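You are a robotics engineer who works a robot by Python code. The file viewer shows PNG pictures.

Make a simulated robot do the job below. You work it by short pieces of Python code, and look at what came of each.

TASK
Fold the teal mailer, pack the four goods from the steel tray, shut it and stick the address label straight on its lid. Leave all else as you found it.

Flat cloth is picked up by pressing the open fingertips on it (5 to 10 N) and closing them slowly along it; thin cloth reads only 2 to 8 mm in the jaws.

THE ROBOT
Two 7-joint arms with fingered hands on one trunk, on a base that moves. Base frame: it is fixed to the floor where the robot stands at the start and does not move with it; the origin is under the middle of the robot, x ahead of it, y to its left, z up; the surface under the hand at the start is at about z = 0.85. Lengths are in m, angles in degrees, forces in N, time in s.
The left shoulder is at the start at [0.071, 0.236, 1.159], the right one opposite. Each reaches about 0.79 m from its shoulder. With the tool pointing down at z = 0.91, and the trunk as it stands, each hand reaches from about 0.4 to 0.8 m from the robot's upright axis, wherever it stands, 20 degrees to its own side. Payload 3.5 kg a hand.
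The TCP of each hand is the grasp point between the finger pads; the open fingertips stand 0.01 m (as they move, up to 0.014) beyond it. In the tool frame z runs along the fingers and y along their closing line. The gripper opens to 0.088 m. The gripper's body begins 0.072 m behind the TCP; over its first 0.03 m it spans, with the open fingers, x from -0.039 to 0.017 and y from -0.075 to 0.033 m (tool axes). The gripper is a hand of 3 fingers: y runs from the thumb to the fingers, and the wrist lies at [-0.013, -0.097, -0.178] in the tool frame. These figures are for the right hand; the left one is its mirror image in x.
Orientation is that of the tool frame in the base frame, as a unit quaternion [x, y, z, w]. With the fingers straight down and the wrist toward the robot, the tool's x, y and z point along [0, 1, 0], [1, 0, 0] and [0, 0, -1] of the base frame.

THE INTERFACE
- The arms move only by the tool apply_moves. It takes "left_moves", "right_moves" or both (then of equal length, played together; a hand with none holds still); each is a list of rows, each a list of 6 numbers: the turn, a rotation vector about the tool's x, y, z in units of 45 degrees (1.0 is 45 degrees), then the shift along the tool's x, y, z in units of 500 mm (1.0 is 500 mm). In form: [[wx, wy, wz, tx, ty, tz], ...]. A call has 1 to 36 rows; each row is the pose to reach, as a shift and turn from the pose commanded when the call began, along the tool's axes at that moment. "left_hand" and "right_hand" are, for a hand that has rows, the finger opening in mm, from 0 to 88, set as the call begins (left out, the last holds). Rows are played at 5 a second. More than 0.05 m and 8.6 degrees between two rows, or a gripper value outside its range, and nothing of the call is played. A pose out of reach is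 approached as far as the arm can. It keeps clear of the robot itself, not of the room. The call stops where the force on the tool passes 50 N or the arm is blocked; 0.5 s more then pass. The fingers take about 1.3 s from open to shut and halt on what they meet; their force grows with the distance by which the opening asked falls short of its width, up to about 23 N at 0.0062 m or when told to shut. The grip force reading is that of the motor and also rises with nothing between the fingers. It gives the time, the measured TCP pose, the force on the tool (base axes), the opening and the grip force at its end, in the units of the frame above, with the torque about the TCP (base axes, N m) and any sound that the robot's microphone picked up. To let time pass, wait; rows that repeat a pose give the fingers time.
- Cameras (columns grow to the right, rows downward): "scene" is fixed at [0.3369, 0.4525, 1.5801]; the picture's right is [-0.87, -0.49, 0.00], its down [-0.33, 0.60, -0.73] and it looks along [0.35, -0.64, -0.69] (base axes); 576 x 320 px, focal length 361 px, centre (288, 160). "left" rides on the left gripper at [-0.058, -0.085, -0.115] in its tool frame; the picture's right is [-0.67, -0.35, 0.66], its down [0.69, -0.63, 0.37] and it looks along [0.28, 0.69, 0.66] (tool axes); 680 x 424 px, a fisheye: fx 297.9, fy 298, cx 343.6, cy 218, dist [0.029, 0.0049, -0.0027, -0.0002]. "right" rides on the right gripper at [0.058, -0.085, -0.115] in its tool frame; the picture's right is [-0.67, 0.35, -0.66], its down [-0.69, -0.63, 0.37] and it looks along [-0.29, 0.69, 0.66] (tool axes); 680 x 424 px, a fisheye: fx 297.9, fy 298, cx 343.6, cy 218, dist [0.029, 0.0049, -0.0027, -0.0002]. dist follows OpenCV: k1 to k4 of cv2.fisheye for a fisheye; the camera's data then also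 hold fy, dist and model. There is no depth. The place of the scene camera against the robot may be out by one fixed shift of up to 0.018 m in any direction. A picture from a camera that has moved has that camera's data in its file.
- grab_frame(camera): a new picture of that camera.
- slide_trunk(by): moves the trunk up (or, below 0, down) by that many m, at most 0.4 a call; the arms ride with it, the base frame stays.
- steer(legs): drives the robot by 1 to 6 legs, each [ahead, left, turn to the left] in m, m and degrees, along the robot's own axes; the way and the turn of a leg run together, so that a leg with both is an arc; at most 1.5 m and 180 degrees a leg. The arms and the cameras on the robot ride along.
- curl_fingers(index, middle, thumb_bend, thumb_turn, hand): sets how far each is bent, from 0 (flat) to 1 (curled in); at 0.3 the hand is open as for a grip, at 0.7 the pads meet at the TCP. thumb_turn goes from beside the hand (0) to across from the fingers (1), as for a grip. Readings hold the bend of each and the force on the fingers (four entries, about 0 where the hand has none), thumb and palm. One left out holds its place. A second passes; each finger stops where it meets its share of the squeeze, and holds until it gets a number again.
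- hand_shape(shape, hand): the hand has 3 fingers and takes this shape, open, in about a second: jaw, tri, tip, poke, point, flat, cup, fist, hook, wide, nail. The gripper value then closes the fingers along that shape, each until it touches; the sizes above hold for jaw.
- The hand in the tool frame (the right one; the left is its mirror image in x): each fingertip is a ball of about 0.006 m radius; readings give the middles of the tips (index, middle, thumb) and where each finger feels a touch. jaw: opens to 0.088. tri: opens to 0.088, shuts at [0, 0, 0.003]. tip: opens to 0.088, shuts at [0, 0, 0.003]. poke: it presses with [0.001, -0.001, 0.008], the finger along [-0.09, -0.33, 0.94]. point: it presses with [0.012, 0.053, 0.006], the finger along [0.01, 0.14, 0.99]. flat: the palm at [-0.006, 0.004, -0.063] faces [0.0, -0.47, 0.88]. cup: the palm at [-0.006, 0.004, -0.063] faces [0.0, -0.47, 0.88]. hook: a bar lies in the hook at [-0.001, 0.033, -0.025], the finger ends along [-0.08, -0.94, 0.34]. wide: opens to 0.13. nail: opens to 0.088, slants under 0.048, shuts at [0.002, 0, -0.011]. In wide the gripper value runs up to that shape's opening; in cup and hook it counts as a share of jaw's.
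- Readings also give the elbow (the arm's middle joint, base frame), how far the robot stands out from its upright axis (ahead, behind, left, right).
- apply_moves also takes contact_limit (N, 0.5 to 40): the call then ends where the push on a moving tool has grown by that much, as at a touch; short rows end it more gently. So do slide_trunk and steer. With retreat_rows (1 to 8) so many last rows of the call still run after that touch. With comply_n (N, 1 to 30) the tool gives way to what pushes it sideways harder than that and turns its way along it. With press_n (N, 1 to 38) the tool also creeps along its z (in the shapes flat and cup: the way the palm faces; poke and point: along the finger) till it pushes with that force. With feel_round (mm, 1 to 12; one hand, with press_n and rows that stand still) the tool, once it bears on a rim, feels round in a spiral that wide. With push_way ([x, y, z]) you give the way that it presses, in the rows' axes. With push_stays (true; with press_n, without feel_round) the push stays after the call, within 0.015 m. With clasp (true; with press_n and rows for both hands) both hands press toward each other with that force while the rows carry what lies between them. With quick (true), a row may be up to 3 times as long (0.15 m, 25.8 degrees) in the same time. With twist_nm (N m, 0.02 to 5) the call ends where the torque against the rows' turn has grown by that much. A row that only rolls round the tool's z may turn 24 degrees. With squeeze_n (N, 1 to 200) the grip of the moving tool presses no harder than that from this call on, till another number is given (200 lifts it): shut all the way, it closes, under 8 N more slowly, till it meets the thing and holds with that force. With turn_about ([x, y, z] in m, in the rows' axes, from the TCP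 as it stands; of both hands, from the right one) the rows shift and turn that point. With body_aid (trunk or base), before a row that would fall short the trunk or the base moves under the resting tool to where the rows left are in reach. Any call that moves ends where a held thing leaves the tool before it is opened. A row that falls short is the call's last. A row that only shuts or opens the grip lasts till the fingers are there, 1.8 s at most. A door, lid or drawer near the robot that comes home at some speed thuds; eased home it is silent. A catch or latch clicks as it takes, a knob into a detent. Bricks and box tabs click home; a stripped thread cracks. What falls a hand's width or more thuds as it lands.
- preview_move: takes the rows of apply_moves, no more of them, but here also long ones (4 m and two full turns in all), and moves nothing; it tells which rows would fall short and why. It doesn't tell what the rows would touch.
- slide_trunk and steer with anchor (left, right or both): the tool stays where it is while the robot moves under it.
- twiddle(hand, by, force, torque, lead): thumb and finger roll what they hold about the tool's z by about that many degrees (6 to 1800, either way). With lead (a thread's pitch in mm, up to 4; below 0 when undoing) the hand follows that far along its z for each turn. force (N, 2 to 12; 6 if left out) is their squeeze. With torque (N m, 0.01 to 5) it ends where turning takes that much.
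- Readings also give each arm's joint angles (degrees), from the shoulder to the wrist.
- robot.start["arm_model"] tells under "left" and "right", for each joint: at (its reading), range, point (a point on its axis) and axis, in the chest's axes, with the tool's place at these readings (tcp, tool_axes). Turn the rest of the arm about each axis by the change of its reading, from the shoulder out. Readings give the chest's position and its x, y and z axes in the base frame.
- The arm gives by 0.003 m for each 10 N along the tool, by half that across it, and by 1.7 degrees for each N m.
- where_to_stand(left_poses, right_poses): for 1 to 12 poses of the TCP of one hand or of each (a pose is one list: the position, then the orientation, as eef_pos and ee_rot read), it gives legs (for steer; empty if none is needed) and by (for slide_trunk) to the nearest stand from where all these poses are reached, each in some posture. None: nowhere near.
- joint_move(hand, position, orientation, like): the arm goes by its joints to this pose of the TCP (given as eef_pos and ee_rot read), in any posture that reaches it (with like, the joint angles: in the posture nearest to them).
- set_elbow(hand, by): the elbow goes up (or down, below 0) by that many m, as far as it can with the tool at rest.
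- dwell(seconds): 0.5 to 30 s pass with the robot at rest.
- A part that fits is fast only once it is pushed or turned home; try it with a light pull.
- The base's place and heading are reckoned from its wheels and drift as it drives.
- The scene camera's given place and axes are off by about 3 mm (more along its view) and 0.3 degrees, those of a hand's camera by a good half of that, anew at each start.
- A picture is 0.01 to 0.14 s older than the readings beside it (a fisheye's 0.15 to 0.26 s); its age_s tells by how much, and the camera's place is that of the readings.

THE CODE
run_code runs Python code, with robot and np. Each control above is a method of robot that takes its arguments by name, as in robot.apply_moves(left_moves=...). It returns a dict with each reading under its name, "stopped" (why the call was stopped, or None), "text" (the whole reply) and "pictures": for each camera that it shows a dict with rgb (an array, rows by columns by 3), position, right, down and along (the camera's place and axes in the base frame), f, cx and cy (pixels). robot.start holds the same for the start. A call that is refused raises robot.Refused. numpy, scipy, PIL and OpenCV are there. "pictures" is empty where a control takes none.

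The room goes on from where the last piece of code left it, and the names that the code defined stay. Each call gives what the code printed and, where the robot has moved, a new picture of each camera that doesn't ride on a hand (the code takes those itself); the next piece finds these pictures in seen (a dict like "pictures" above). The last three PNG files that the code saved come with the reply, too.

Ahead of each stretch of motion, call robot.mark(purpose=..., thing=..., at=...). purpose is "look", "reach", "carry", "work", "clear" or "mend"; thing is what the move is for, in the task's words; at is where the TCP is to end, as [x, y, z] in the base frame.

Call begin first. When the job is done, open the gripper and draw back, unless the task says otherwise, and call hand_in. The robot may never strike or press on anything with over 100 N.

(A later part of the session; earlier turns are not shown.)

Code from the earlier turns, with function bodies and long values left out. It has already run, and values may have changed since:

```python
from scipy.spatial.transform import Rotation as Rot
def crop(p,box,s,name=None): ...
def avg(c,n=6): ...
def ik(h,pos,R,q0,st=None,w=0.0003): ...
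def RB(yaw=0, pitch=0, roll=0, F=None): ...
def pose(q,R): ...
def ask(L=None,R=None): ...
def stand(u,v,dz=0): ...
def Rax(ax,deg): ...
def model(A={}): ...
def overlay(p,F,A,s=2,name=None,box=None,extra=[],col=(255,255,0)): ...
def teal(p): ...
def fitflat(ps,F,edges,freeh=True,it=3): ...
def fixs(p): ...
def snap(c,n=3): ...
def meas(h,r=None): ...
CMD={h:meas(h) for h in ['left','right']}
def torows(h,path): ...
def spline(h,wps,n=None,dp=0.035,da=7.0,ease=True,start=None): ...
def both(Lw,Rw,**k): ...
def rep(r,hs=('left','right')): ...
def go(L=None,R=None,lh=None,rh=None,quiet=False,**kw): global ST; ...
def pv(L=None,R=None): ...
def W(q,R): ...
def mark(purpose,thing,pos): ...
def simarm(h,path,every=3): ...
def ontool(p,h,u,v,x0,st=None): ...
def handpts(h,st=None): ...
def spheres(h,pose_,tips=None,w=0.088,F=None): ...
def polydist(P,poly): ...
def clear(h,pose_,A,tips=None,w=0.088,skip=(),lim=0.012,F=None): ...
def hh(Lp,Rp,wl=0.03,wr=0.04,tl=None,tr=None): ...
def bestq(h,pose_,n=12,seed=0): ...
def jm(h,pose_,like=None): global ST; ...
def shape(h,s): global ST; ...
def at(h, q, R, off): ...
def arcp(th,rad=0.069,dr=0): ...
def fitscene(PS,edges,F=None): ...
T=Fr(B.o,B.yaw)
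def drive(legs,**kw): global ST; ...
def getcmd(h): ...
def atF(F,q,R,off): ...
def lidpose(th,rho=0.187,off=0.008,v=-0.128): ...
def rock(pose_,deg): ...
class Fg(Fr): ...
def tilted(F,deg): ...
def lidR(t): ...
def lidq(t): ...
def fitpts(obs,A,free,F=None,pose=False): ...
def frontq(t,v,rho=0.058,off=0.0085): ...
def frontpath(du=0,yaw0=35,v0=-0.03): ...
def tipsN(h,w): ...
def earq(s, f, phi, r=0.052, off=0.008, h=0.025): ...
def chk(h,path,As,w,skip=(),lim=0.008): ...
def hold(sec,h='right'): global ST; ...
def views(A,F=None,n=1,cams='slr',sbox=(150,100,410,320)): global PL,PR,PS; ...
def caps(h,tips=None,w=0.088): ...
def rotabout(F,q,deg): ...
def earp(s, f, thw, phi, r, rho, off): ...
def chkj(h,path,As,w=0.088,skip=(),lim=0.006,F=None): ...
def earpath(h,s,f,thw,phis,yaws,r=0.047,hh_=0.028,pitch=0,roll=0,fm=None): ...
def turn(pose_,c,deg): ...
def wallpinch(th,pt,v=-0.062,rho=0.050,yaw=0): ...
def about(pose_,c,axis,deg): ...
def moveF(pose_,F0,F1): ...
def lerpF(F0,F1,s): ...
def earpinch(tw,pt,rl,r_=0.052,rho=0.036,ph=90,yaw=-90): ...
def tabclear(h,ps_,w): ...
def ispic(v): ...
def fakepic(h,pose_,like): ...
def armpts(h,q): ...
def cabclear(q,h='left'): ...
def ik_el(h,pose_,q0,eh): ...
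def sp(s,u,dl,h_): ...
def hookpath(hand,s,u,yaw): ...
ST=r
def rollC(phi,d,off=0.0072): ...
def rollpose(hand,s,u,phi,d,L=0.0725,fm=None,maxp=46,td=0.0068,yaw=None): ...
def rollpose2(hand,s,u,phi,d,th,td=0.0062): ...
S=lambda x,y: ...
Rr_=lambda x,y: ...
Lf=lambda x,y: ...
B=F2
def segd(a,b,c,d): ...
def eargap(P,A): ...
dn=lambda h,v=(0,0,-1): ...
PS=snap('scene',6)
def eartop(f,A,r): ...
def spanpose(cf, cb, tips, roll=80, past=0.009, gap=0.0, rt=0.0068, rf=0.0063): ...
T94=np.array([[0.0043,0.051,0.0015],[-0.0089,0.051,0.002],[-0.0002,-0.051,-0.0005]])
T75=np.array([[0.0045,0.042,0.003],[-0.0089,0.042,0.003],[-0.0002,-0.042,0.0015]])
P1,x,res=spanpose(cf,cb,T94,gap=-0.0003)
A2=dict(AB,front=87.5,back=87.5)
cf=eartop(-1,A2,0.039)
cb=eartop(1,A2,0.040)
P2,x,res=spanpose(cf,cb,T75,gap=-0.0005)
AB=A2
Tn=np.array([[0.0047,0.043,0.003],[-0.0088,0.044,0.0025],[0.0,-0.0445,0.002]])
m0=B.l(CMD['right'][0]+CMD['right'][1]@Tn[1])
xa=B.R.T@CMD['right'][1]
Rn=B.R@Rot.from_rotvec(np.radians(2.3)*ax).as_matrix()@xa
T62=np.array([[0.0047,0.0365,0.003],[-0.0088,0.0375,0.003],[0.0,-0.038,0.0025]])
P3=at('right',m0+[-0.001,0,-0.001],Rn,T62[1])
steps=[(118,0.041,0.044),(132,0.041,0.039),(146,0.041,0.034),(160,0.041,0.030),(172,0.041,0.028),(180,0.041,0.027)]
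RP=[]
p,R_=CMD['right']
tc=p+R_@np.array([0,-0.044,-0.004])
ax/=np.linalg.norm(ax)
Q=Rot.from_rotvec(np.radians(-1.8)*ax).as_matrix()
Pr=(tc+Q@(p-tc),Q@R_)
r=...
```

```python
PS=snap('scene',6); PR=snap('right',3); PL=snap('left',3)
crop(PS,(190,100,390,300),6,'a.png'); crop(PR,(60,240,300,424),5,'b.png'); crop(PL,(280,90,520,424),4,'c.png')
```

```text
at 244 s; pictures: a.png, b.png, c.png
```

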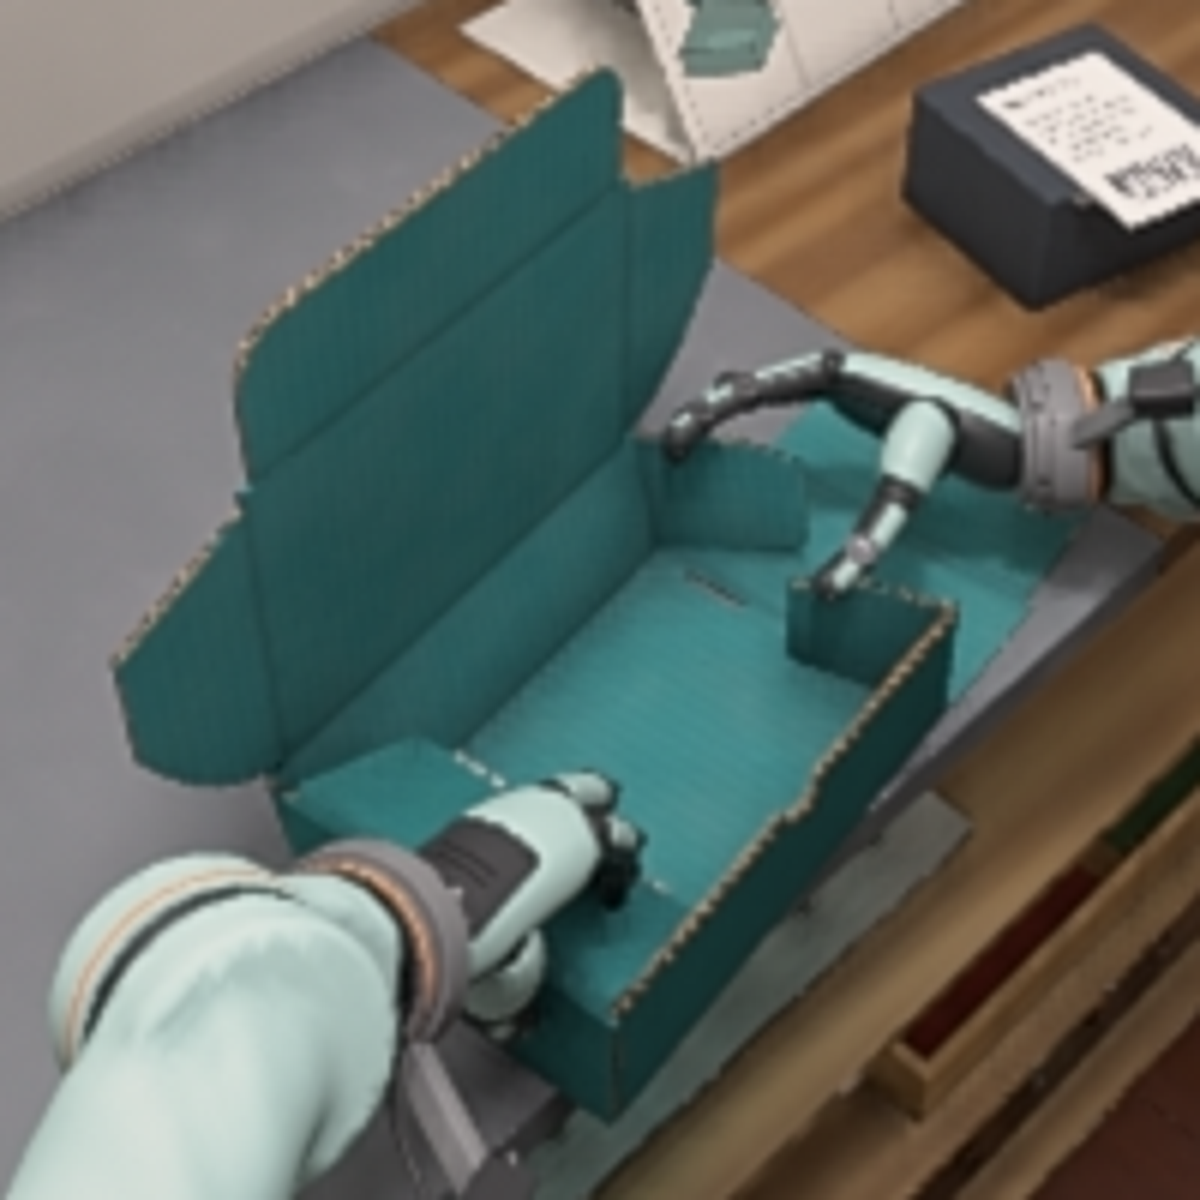

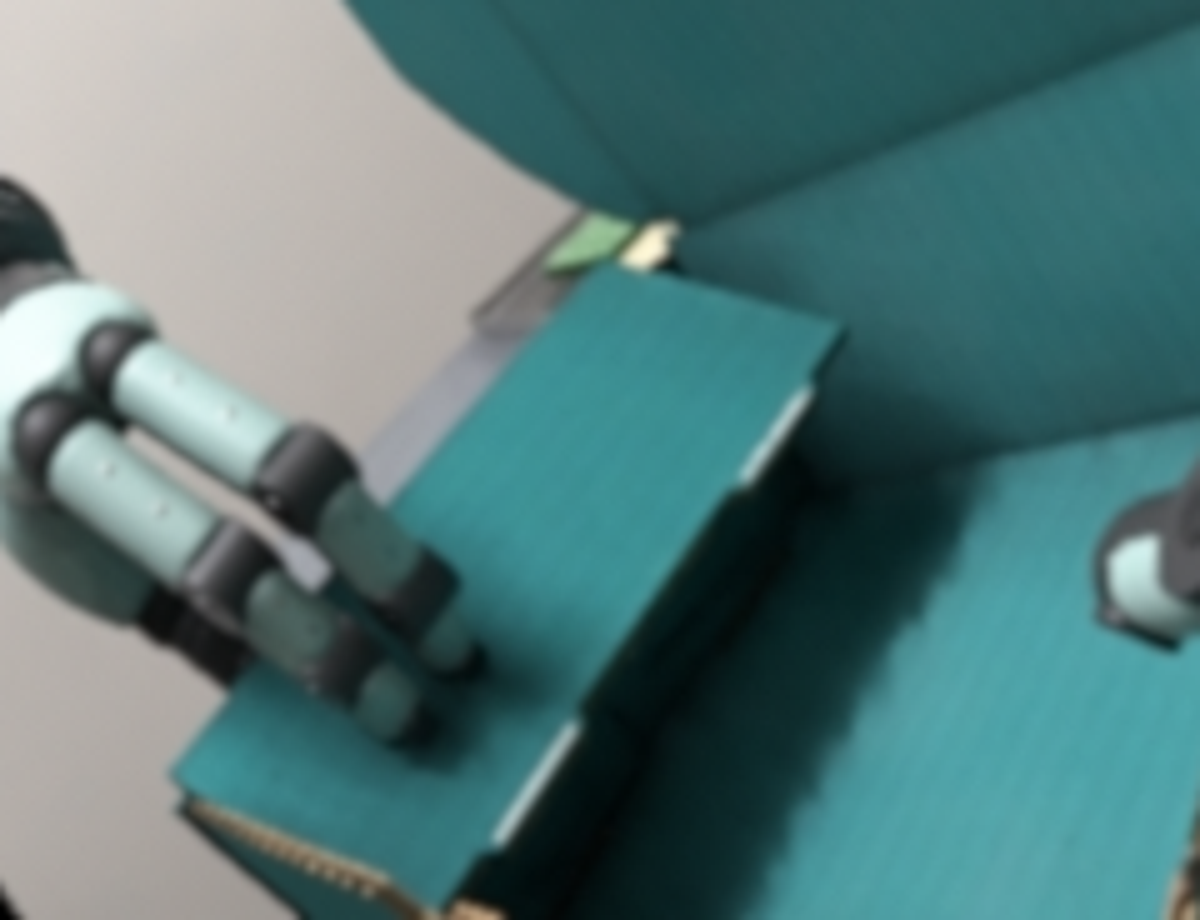

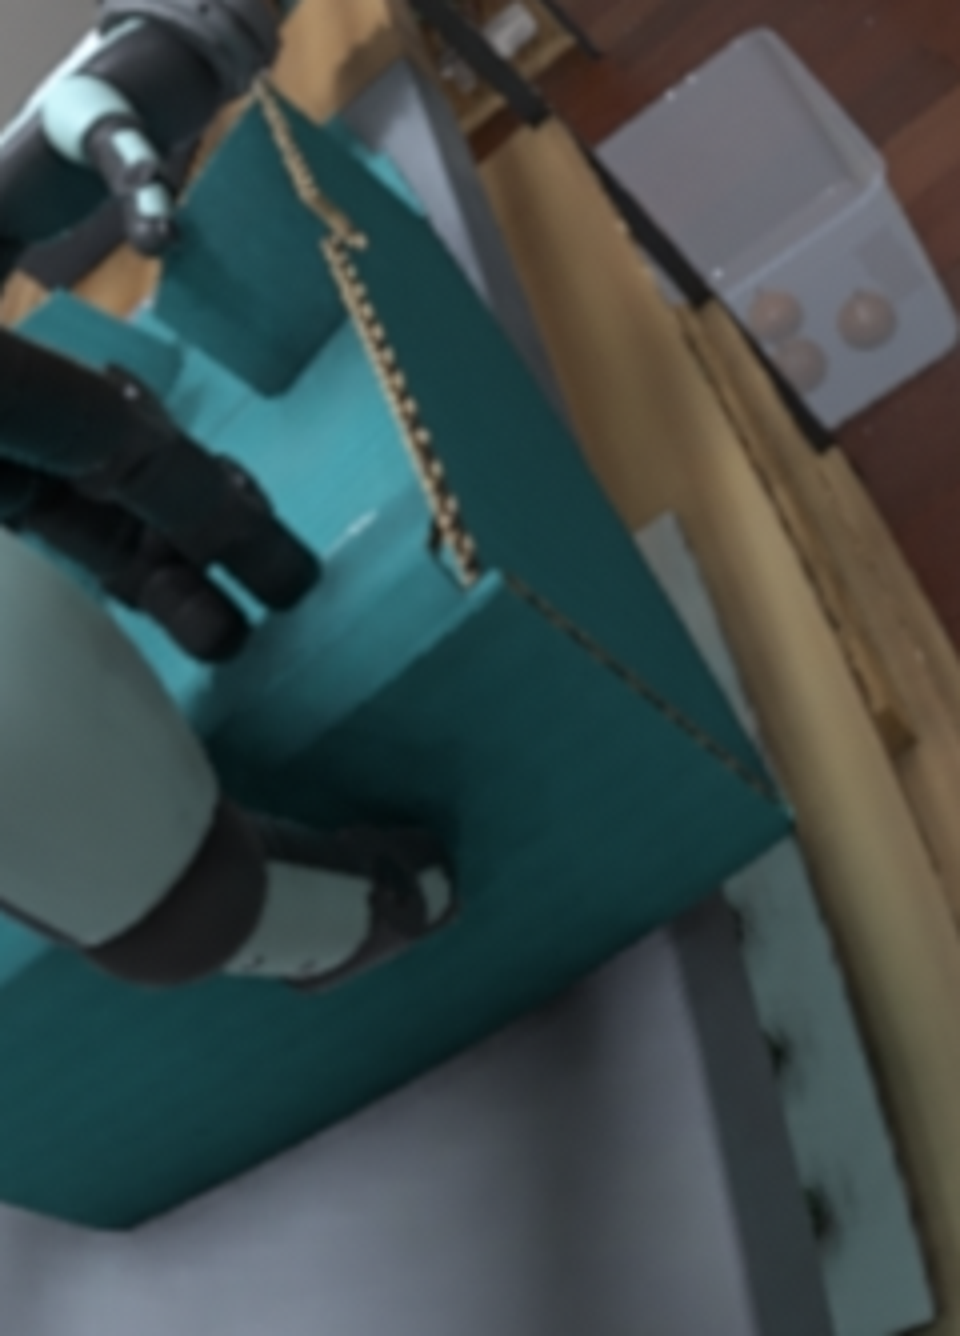

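```python
Rr_=lambda x,y:(60+x/5,240+y/5); Lf=lambda x,y:(280+x/4,90+y/4)
obs=[(PS,'base',1,*S(655,547)),(PS,'base',3,*S(612,1122)),(PS,'base',0,*S(948,708)),(PS,'front',5,*S(618,1012)),(PS,'front',1,*S(950,607)),(PS,'back',1,*S(636,438)),(PS,'back',2,*S(275,775)),
(PS,'beR',2,*S(805,462)),(PS,'flR',5,*S(718,160)),(PS,'flL',5,*S(113,663)),(PS,'lid',1,*S(630,187)),(PS,'iL',2,*S(420,737)),(PS,'feR',2,*S(792,582)),
(PR,'iL',2,*Rr_(845,325)),(PR,'iL',0,*Rr_(172,772)),(PR,'iL',3,*Rr_(605,263)),
(PL,'base',3,*Lf(795,820)),(PL,'front',1,*Lf(258,78)),(PL,'front',5,*Lf(472,580)),(PL,'feR',1,*Lf(275,400)),(PL,'feR',2,*Lf(150,308)),(PL,'sL',1,*Lf(500,572))]
A2,F2=fitpts(obs,AB,['front','back','lid','beR','feR','sL','iL','cL'],pose=True)
B=F2; AB=A2; views(AB)
print(T.l(B.o),B.yaw-T.yaw); rep(ST)
```

```text
{'front': np.float64(91.5), 'back': np.float64(79.8), 'lid': np.float64(9.9), 'beR': np.float64(60.0), 'feR': np.float64(102.1), 'sL': np.float64(92.1), 'iL': np.float64(117.0), 'cL': np.float64(15.7), 'du': np.float64(-7.8), 'dv': np.float64(-4.8), 'dyaw': np.float64(-4.6)} res mm [3. 1. 1. 0. 1. 1. 0. 0. 3. 1. 1. 1. 0. 1. 1. 0. 0. 1. 3. 1. 0. 3. 0. 1.
 0. 1. 0. 0. 1. 0. 0. 1. 1. 2. 0. 1. 0. 1. 1. 2. 1. 1. 1. 1.]
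[-0.12470504 -0.02127228  0.        ] 8.11872940601328
L tcp [-0.0383  0.0996  0.0562] err [-0.2  1.4  0.9] F [-0.3  2.1  3.6] w 0.0413 g 1.1 ff [1.1, 0.3, 0.0, 0.1, 2.0, 0.0] 
   tips [[-0.0405, 0.0732, 0.0603], [-0.027, 0.0735, 0.0616], [-0.0402, 0.124, 0.0473]] q [56, 53, -52, 107, 104, -51, -13] elb [-0.17  0.49  0.19]
R tcp [ 0.022  -0.103   0.0731] err [ 1.8 -0.4  0.8] F [0.5 0.2 4.4] w 0.0729 g 0.0 ff [0.1, 4.4, 0.0, 0.1, 0.0, 0.0] 
   tips [[0.0641, -0.1087, 0.0817], [0.0659, -0.1111, 0.0692], [-0.0221, -0.0919, 0.0649]] q [22, 26, -6, 93, 104, -44, 29] elb [-0.4  -0.27  0.04]
t 243.5 | left_touch: [[-0.005, 0.023, 0.0068], -, [-0.0012, -0.0219, 0.0035]] | right_touch: [-, [-0.012, 0.0487, -0.0053], -] | left joints allow a turn about the tool's z of: [230.0, -110.0] | right joints allow a turn about the tool's z of: [130.0, -100.0]
at 244 s; pictures: a.png, b.png, c.png
```

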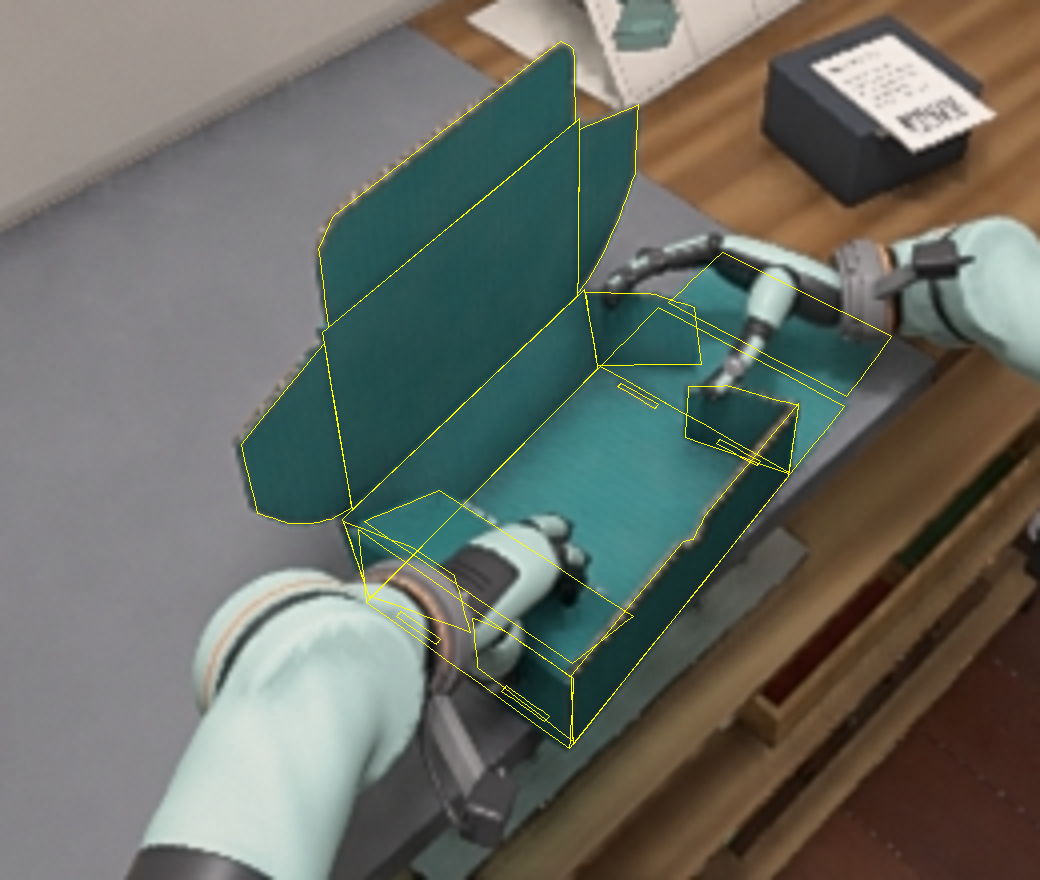

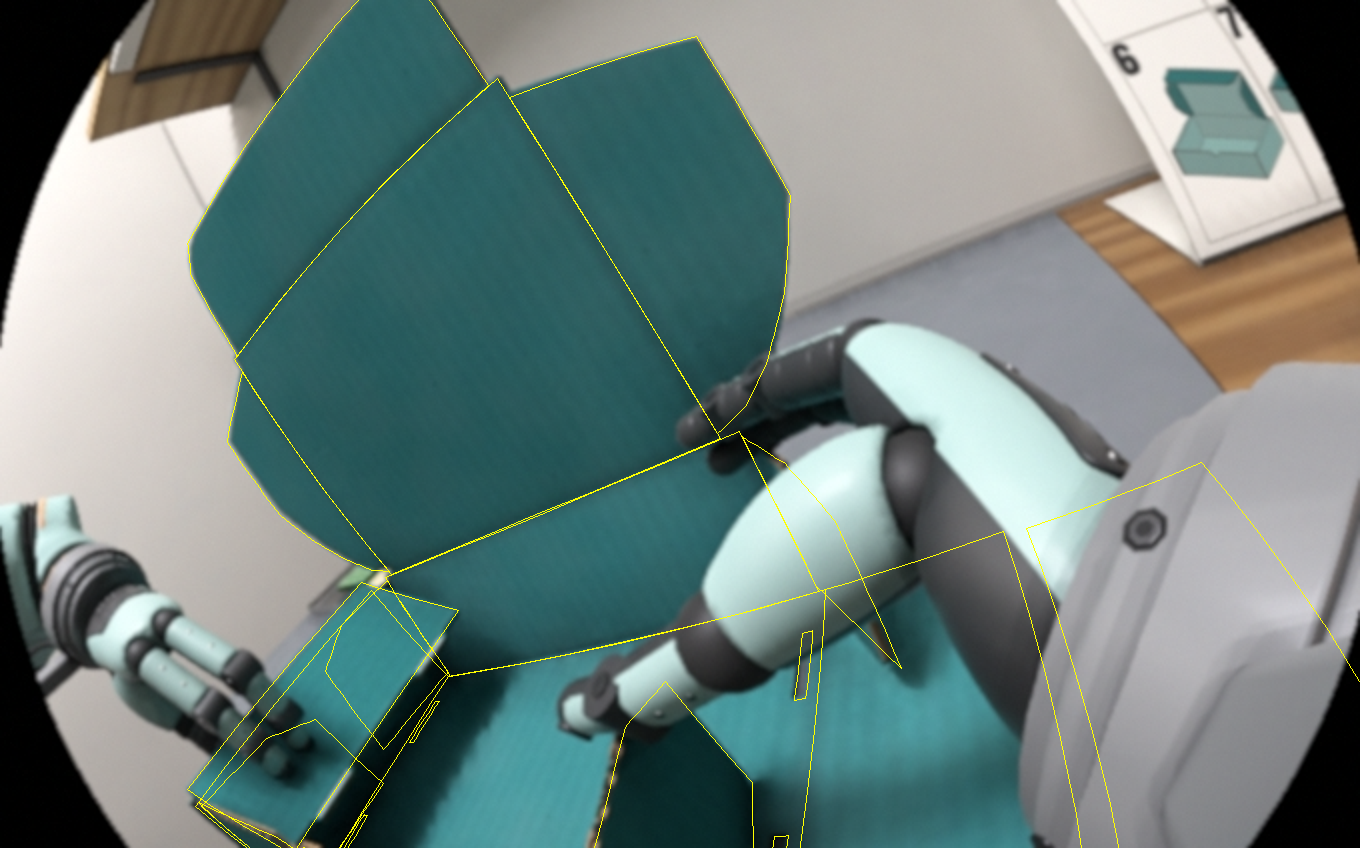

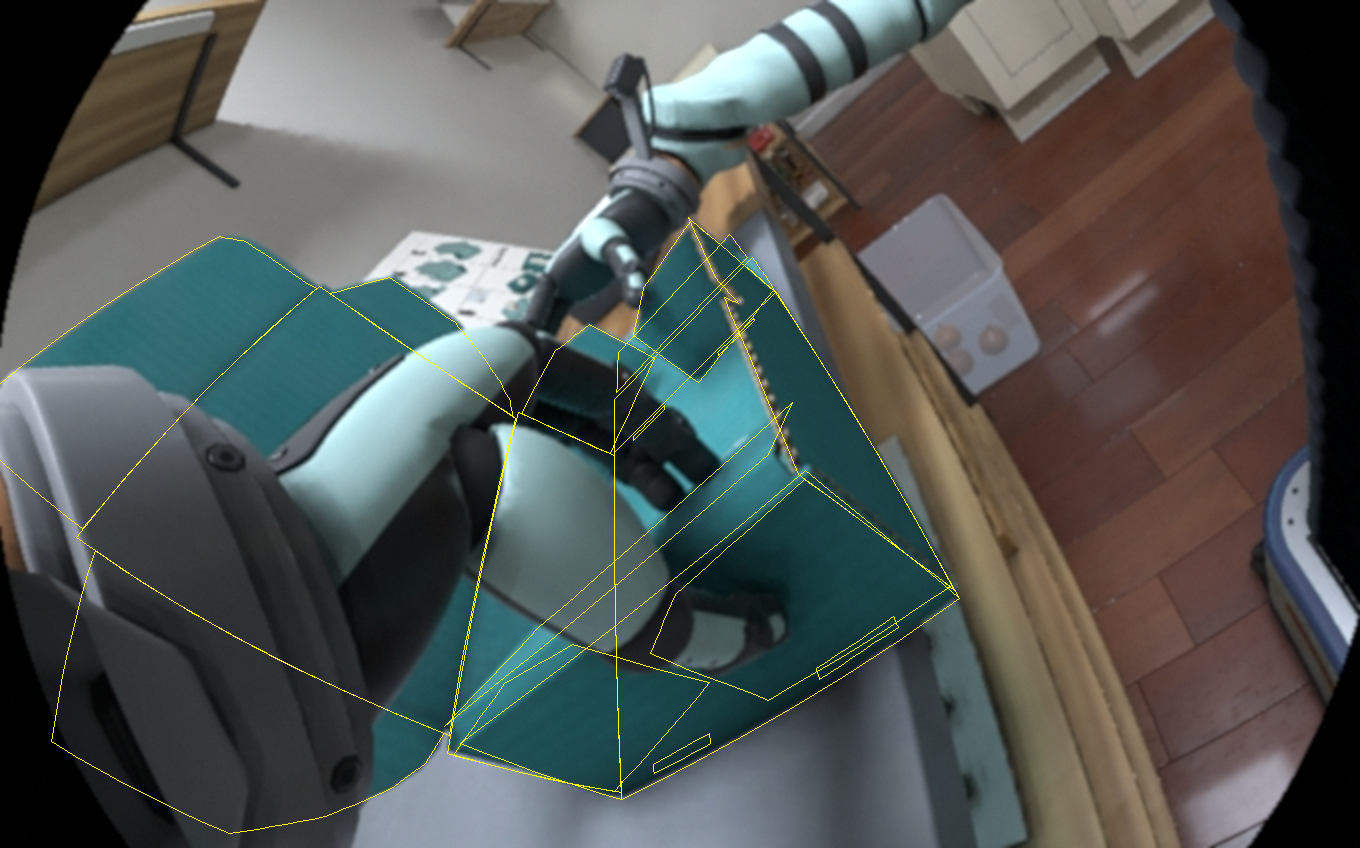

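```python
getcmd('right'); getcmd('left')
Tn=np.array(ST['right_fingertips']); p,R_=CMD['right']
mc=p+R_@Tn[1]; ax=np.cross(R_[:,1],[0,0,1]); ax/=np.linalg.norm(ax)
Q=Rot.from_rotvec(np.radians(-4.2)*ax).as_matrix(); Pr=(mc+Q@(p-mc)+B.R@np.array([-0.0075,0,-0.001]),Q@R_)
print(B.l(Pr[0]+Tn@Pr[1].T).round(4))
mark('work','teal mailer back wall',Pr[0])
r=go(R=spline('right',[Pr],n=4,ease=False))
RP=[]
for ph,d,th in steps:
    P,L_,pt=rollpose2('left',1,-0.036,ph,d,th,td=0.0072); RP.append((P,L_))
mark('work','teal mailer left inner wall',RP[1][0][0])
r=go(L=spline('left',[RP[1][0]],n=4,ease=False),lh=round(RP[1][1]*1000-13),contact_limit=12); rep(ST,['right'])
AB.update(sL=90,iL=132,cL=35,back=86,front=89)
views(AB)
```

```text
right cmd-meas [-1.7  0.  -0.6]
left cmd-meas [ 0.8 -1.7 -0.7]
[[ 0.0558 -0.1089  0.0802]
 [ 0.0567 -0.1111  0.0676]
 [-0.0314 -0.0919  0.0699]]
R tcp [ 0.0147 -0.1015  0.0765] err [1.6 1.6 1.8] F [ 0.4 -0.5  4.5] w 0.0729 g 0.0 ff [0.0, 4.8, 0.0, 0.0, 0.0, 0.0] 
   tips [[0.0573, -0.1075, 0.0823], [0.057, -0.1108, 0.0688], [-0.0274, -0.0893, 0.0741]] q [22, 29, -8, 97, 100, -43, 38] elb [-0.41 -0.28  0.05]
t 244.7 | left_touch: [[-0.0044, 0.0224, 0.0068], -, [-0.001, -0.0215, 0.0042]] | right_touch: [-, [-0.0127, 0.0475, -0.0054], -] | right joints allow a turn about the tool's z of: [130.0, -100.0]
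L tcp [-0.0375  0.0987  0.051 ] err [-0.5  0.9  3.2] F [-0.8  3.2  9.3] w 0.039 g 5.1 ff [4.7, 2.1, 0.0, 0.0, 5.7, 0.0] 
   tips [[-0.0424, 0.0747, 0.0522], [-0.0286, 0.0723, 0.0527], [-0.0388, 0.1229, 0.0439]] q [60, 51, -54, 103, 109, -58, -16] elb [-0.17  0.48  0.21]
t 245.9 | left_touch: [[-0.0051, 0.0215, 0.0065], [0.0107, 0.025, 0.0087], [-0.0011, -0.0203, 0.0039]] | right_touch: [-, [-0.0131, 0.0477, -0.0045], -] | left joints allow a turn about the tool's z of: [230.0, -120.0]
R tcp [ 0.013  -0.1016  0.0768] err [-0.2  1.5  2.1] F [0.2 0.1 3.6] w 0.073 g 0.0 ff [0.1, 4.7, 0.0, 0.1, 0.1, 0.1] 
   tips [[0.0556, -0.1076, 0.0826], [0.0553, -0.1109, 0.0691], [-0.0291, -0.0894, 0.0744]] q [22, 29, -8, 96, 100, -43, 38] elb [-0.41 -0.28  0.05]
t 245.9 | left_touch: [[-0.0051, 0.0215, 0.0065], [0.0107, 0.025, 0.0087], [-0.0011, -0.0203, 0.0039]] | right_touch: [-, [-0.0131, 0.0477, -0.0045], -] | left joints allow a turn about the tool's z of: [230.0, -120.0]
at 248 s; pictures: scene, a.png, b.png, c.png
```

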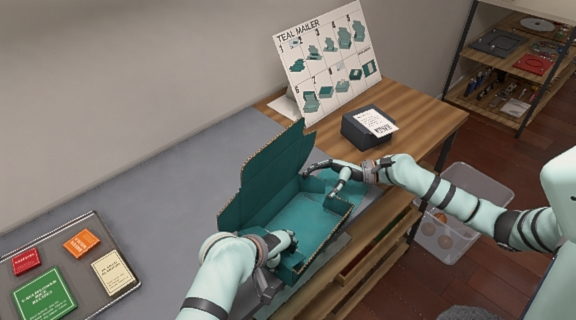

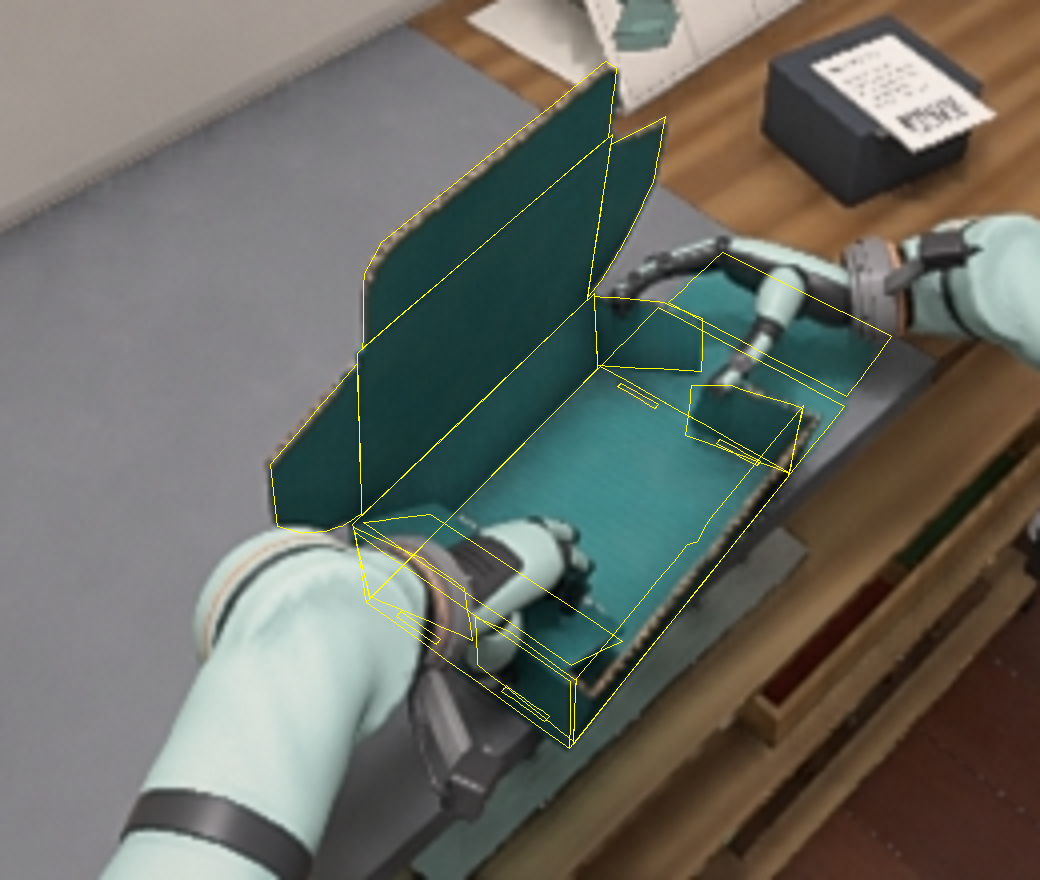

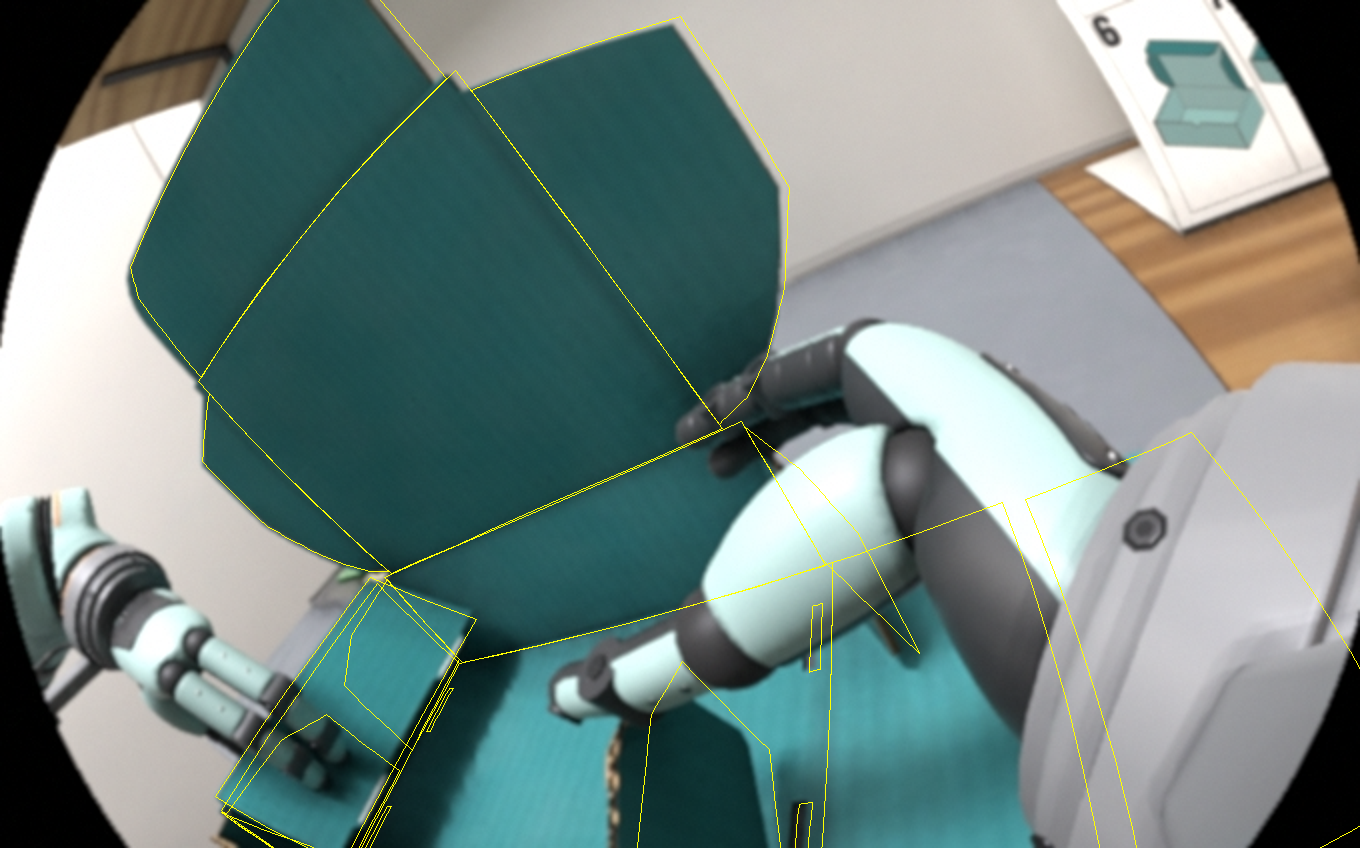

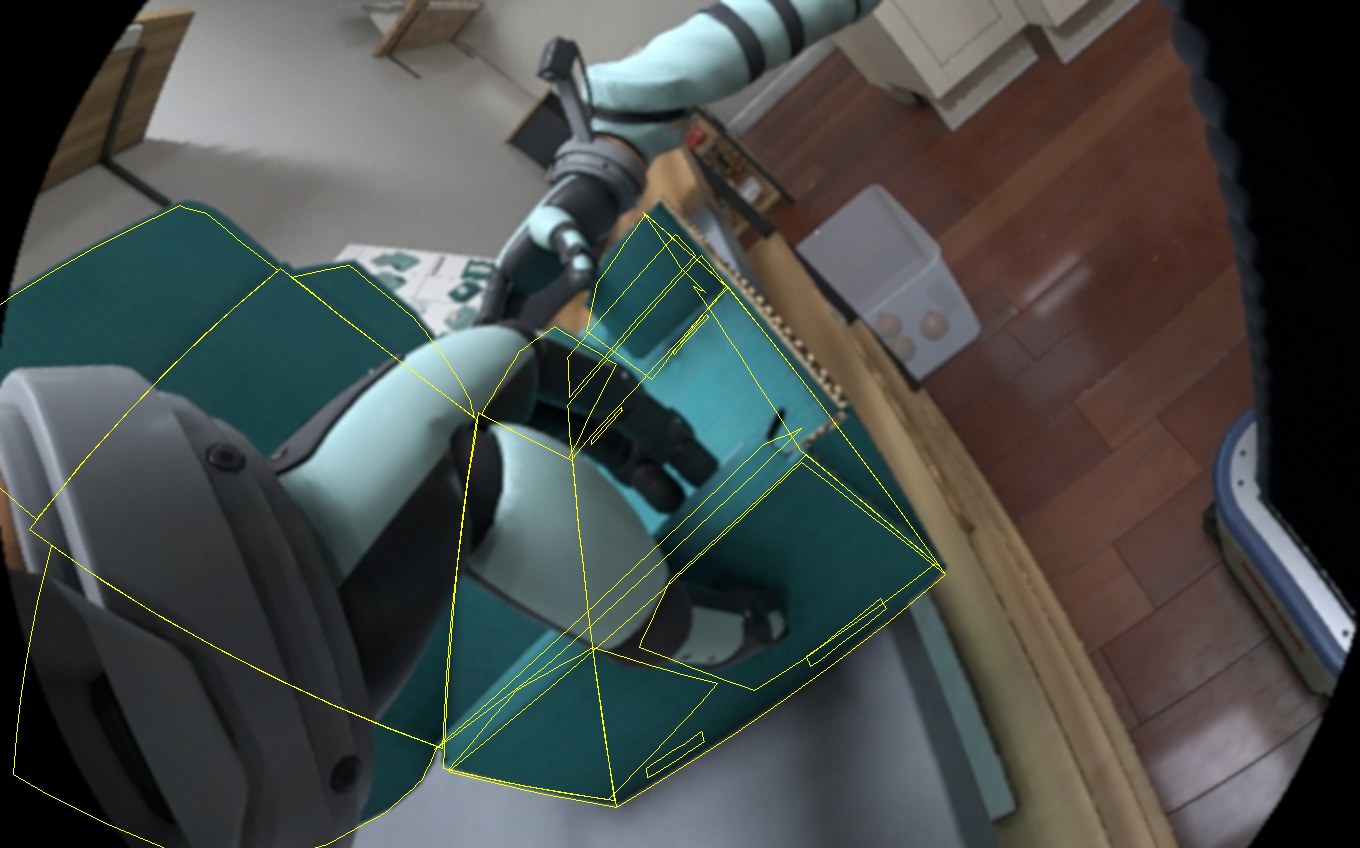

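```python
getcmd('right')
AB.update(front=78,feR=104)
Tn=np.array(ST['right_fingertips']); print(Tn)
T62=np.array([[0.0047,0.0365,0.003],[-0.0088,0.037,0.003],[0.0,-0.0365,0.0025]])
cf=eartop(-1,AB,0.045); cb=np.array([0.036,-0.126,0.0705]); print(cf,np.linalg.norm(cf-cb))
def thumbpose(c,yaw,pitch,tips,roll=80,past=0.009): return at('right',c,RB(yaw,pitch,roll),np.array(tips[2])+[0,0.001,-past])
p,R_=CMD['right']; print((B.R.T@R_).round(2))
PA=thumbpose(cf+[0.003,0,0.0078],-15,3.5,T62); print(B.l(PA[0]+T62@PA[1].T).round(4))
A2=dict(AB,front=88.5); cf2=eartop(-1,A2,0.045); print(cf2)
PB=thumbpose(cf2+[0.003,0,0.0055],-15,9,T62); print(B.l(PB[0]+T62@PB[1].T).round(4),clear('right',PB,dict(A2,back=84),tips=T62,lim=0.008),tabclear('right',PB,0.06))
mark('work','teal mailer front wall',PB[0])
r=go(R=spline('right',[PA],n=3,ease=False),rh=62); print(r['right_fingertips'])
```

```text
right cmd-meas [ 0.2 -0.9 -2.4]
[[ 0.0047  0.043   0.0031]
 [-0.0092  0.0429  0.0023]
 [-0.0002 -0.0439  0.0023]]
[-0.04459719 -0.10161351  0.07167956] 0.08421400612737007
[[ 0.    0.97  0.23]
 [ 0.18 -0.23  0.96]
 [ 0.98  0.04 -0.18]]
[[ 0.0303 -0.1103  0.0868]
 [ 0.0309 -0.1129  0.0736]
 [-0.0402 -0.0928  0.0779]]
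[-0.03202698 -0.10161351  0.06512104]
[[ 0.0418 -0.1101  0.0848]
 [ 0.0437 -0.113   0.0718]
 [-0.0275 -0.0929  0.0689]] {'feR/thb': 0, 'feR/thtip': -1, 'beR/f1b': 0, 'beR/f1tip': 1} (np.float64(0.023), 'wrist')
R tcp [-0.0059 -0.1036  0.0796] err [-0.2  1.  -0.9] F [ 0.3 -0.6 -0.1] w 0.0734 g 0.1 ff [0.0, 0.0, 0.0, 0.1, 0.0, 0.0] 
   tips [[0.0364, -0.1107, 0.086], [0.0366, -0.113, 0.0717], [-0.0477, -0.0904, 0.0767]] q [18, 30, -7, 102, 97, -41, 40] elb [-0.43 -0.29  0.04]
t 250.7 | left_touch: [[-0.0046, 0.0219, 0.0055], [0.0096, 0.0245, 0.0085], [0.0, -0.0211, 0.0041]] | right joints allow a turn about the tool's z of: [130.0, -100.0]
[[0.0047, 0.043, 0.0031], [-0.0098, 0.043, 0.0033], [-0.0002, -0.0439, 0.0023]]
at 251 s; pictures: scene
```

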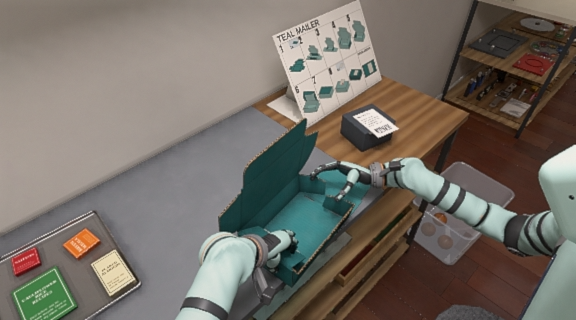

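```python
Tn=np.array(ST['right_fingertips'])
cf=eartop(-1,AB,0.040); cf2=eartop(-1,dict(AB,front=88.5),0.040); print(cf,cf2)
t0=B.l(CMD['right'][0]+CMD['right'][1]@Tn[2]); print(t0)
Pm=at('right',t0+[0.0025,0,-0.0035],RB(-15,5.5,80),Tn[2])
PB=at('right',t0+[0.0125,0,-0.0085],RB(-15,9,80),Tn[2]); print(B.l(PB[0]+Tn@PB[1].T).round(4))
r=go(R=spline('right',[Pm,PB],n=5,ease=False)); rep(ST,['left'])
AB.update(front=88,back=85)
views(AB)
```

```text
[-0.04941195 -0.10282312  0.07099693] [-0.03688552 -0.10282312  0.06532726]
[-0.04736009 -0.09113328  0.0772449 ]
[[ 0.0478 -0.1116  0.087 ]
 [ 0.0493 -0.1144  0.0728]
 [-0.0349 -0.0911  0.0687]]
R tcp [ 0.0055 -0.1051  0.0783] err [-0.9 -0.6  2.1] F [0.2 0.  3.9] w 0.0734 g 0.0 ff [0.0, 0.0, 0.1, 0.1, 3.0, 0.1] 
   tips [[0.047, -0.1121, 0.0886], [0.0487, -0.1149, 0.0755], [-0.0363, -0.0915, 0.0742]] q [19, 26, -6, 98, 102, -41, 28] elb [-0.42 -0.27  0.04]
t 254.3 | left_touch: [[-0.0049, 0.0225, 0.0062], [0.0088, 0.0253, 0.0098], [0.0, -0.0205, 0.0023]] | right_touch: [-, -, [-0.0035, -0.0464, -0.0115]] | right joints allow a turn about the tool's z of: [140.0, -100.0]
L tcp [-0.0367  0.0988  0.0505] err [0.3 1.  2.7] F [-0.5  2.1  6.3] w 0.0396 g 4.3 ff [3.6, 1.7, 0.0, 0.0, 3.2, 0.0] 
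   tips [[-0.042, 0.0734, 0.0525], [-0.0278, 0.0724, 0.0521], [-0.0363, 0.1226, 0.0431]] q [60, 51, -54, 103, 109, -58, -16] elb [-0.16  0.48  0.2 ]
t 254.3 | left_touch: [[-0.0049, 0.0225, 0.0062], [0.0088, 0.0253, 0.0098], [0.0, -0.0205, 0.0023]] | right_touch: [-, -, [-0.0035, -0.0464, -0.0115]] | right joints allow a turn about the tool's z of: [140.0, -100.0]
at 256 s; pictures: scene, a.png, b.png, c.png
```

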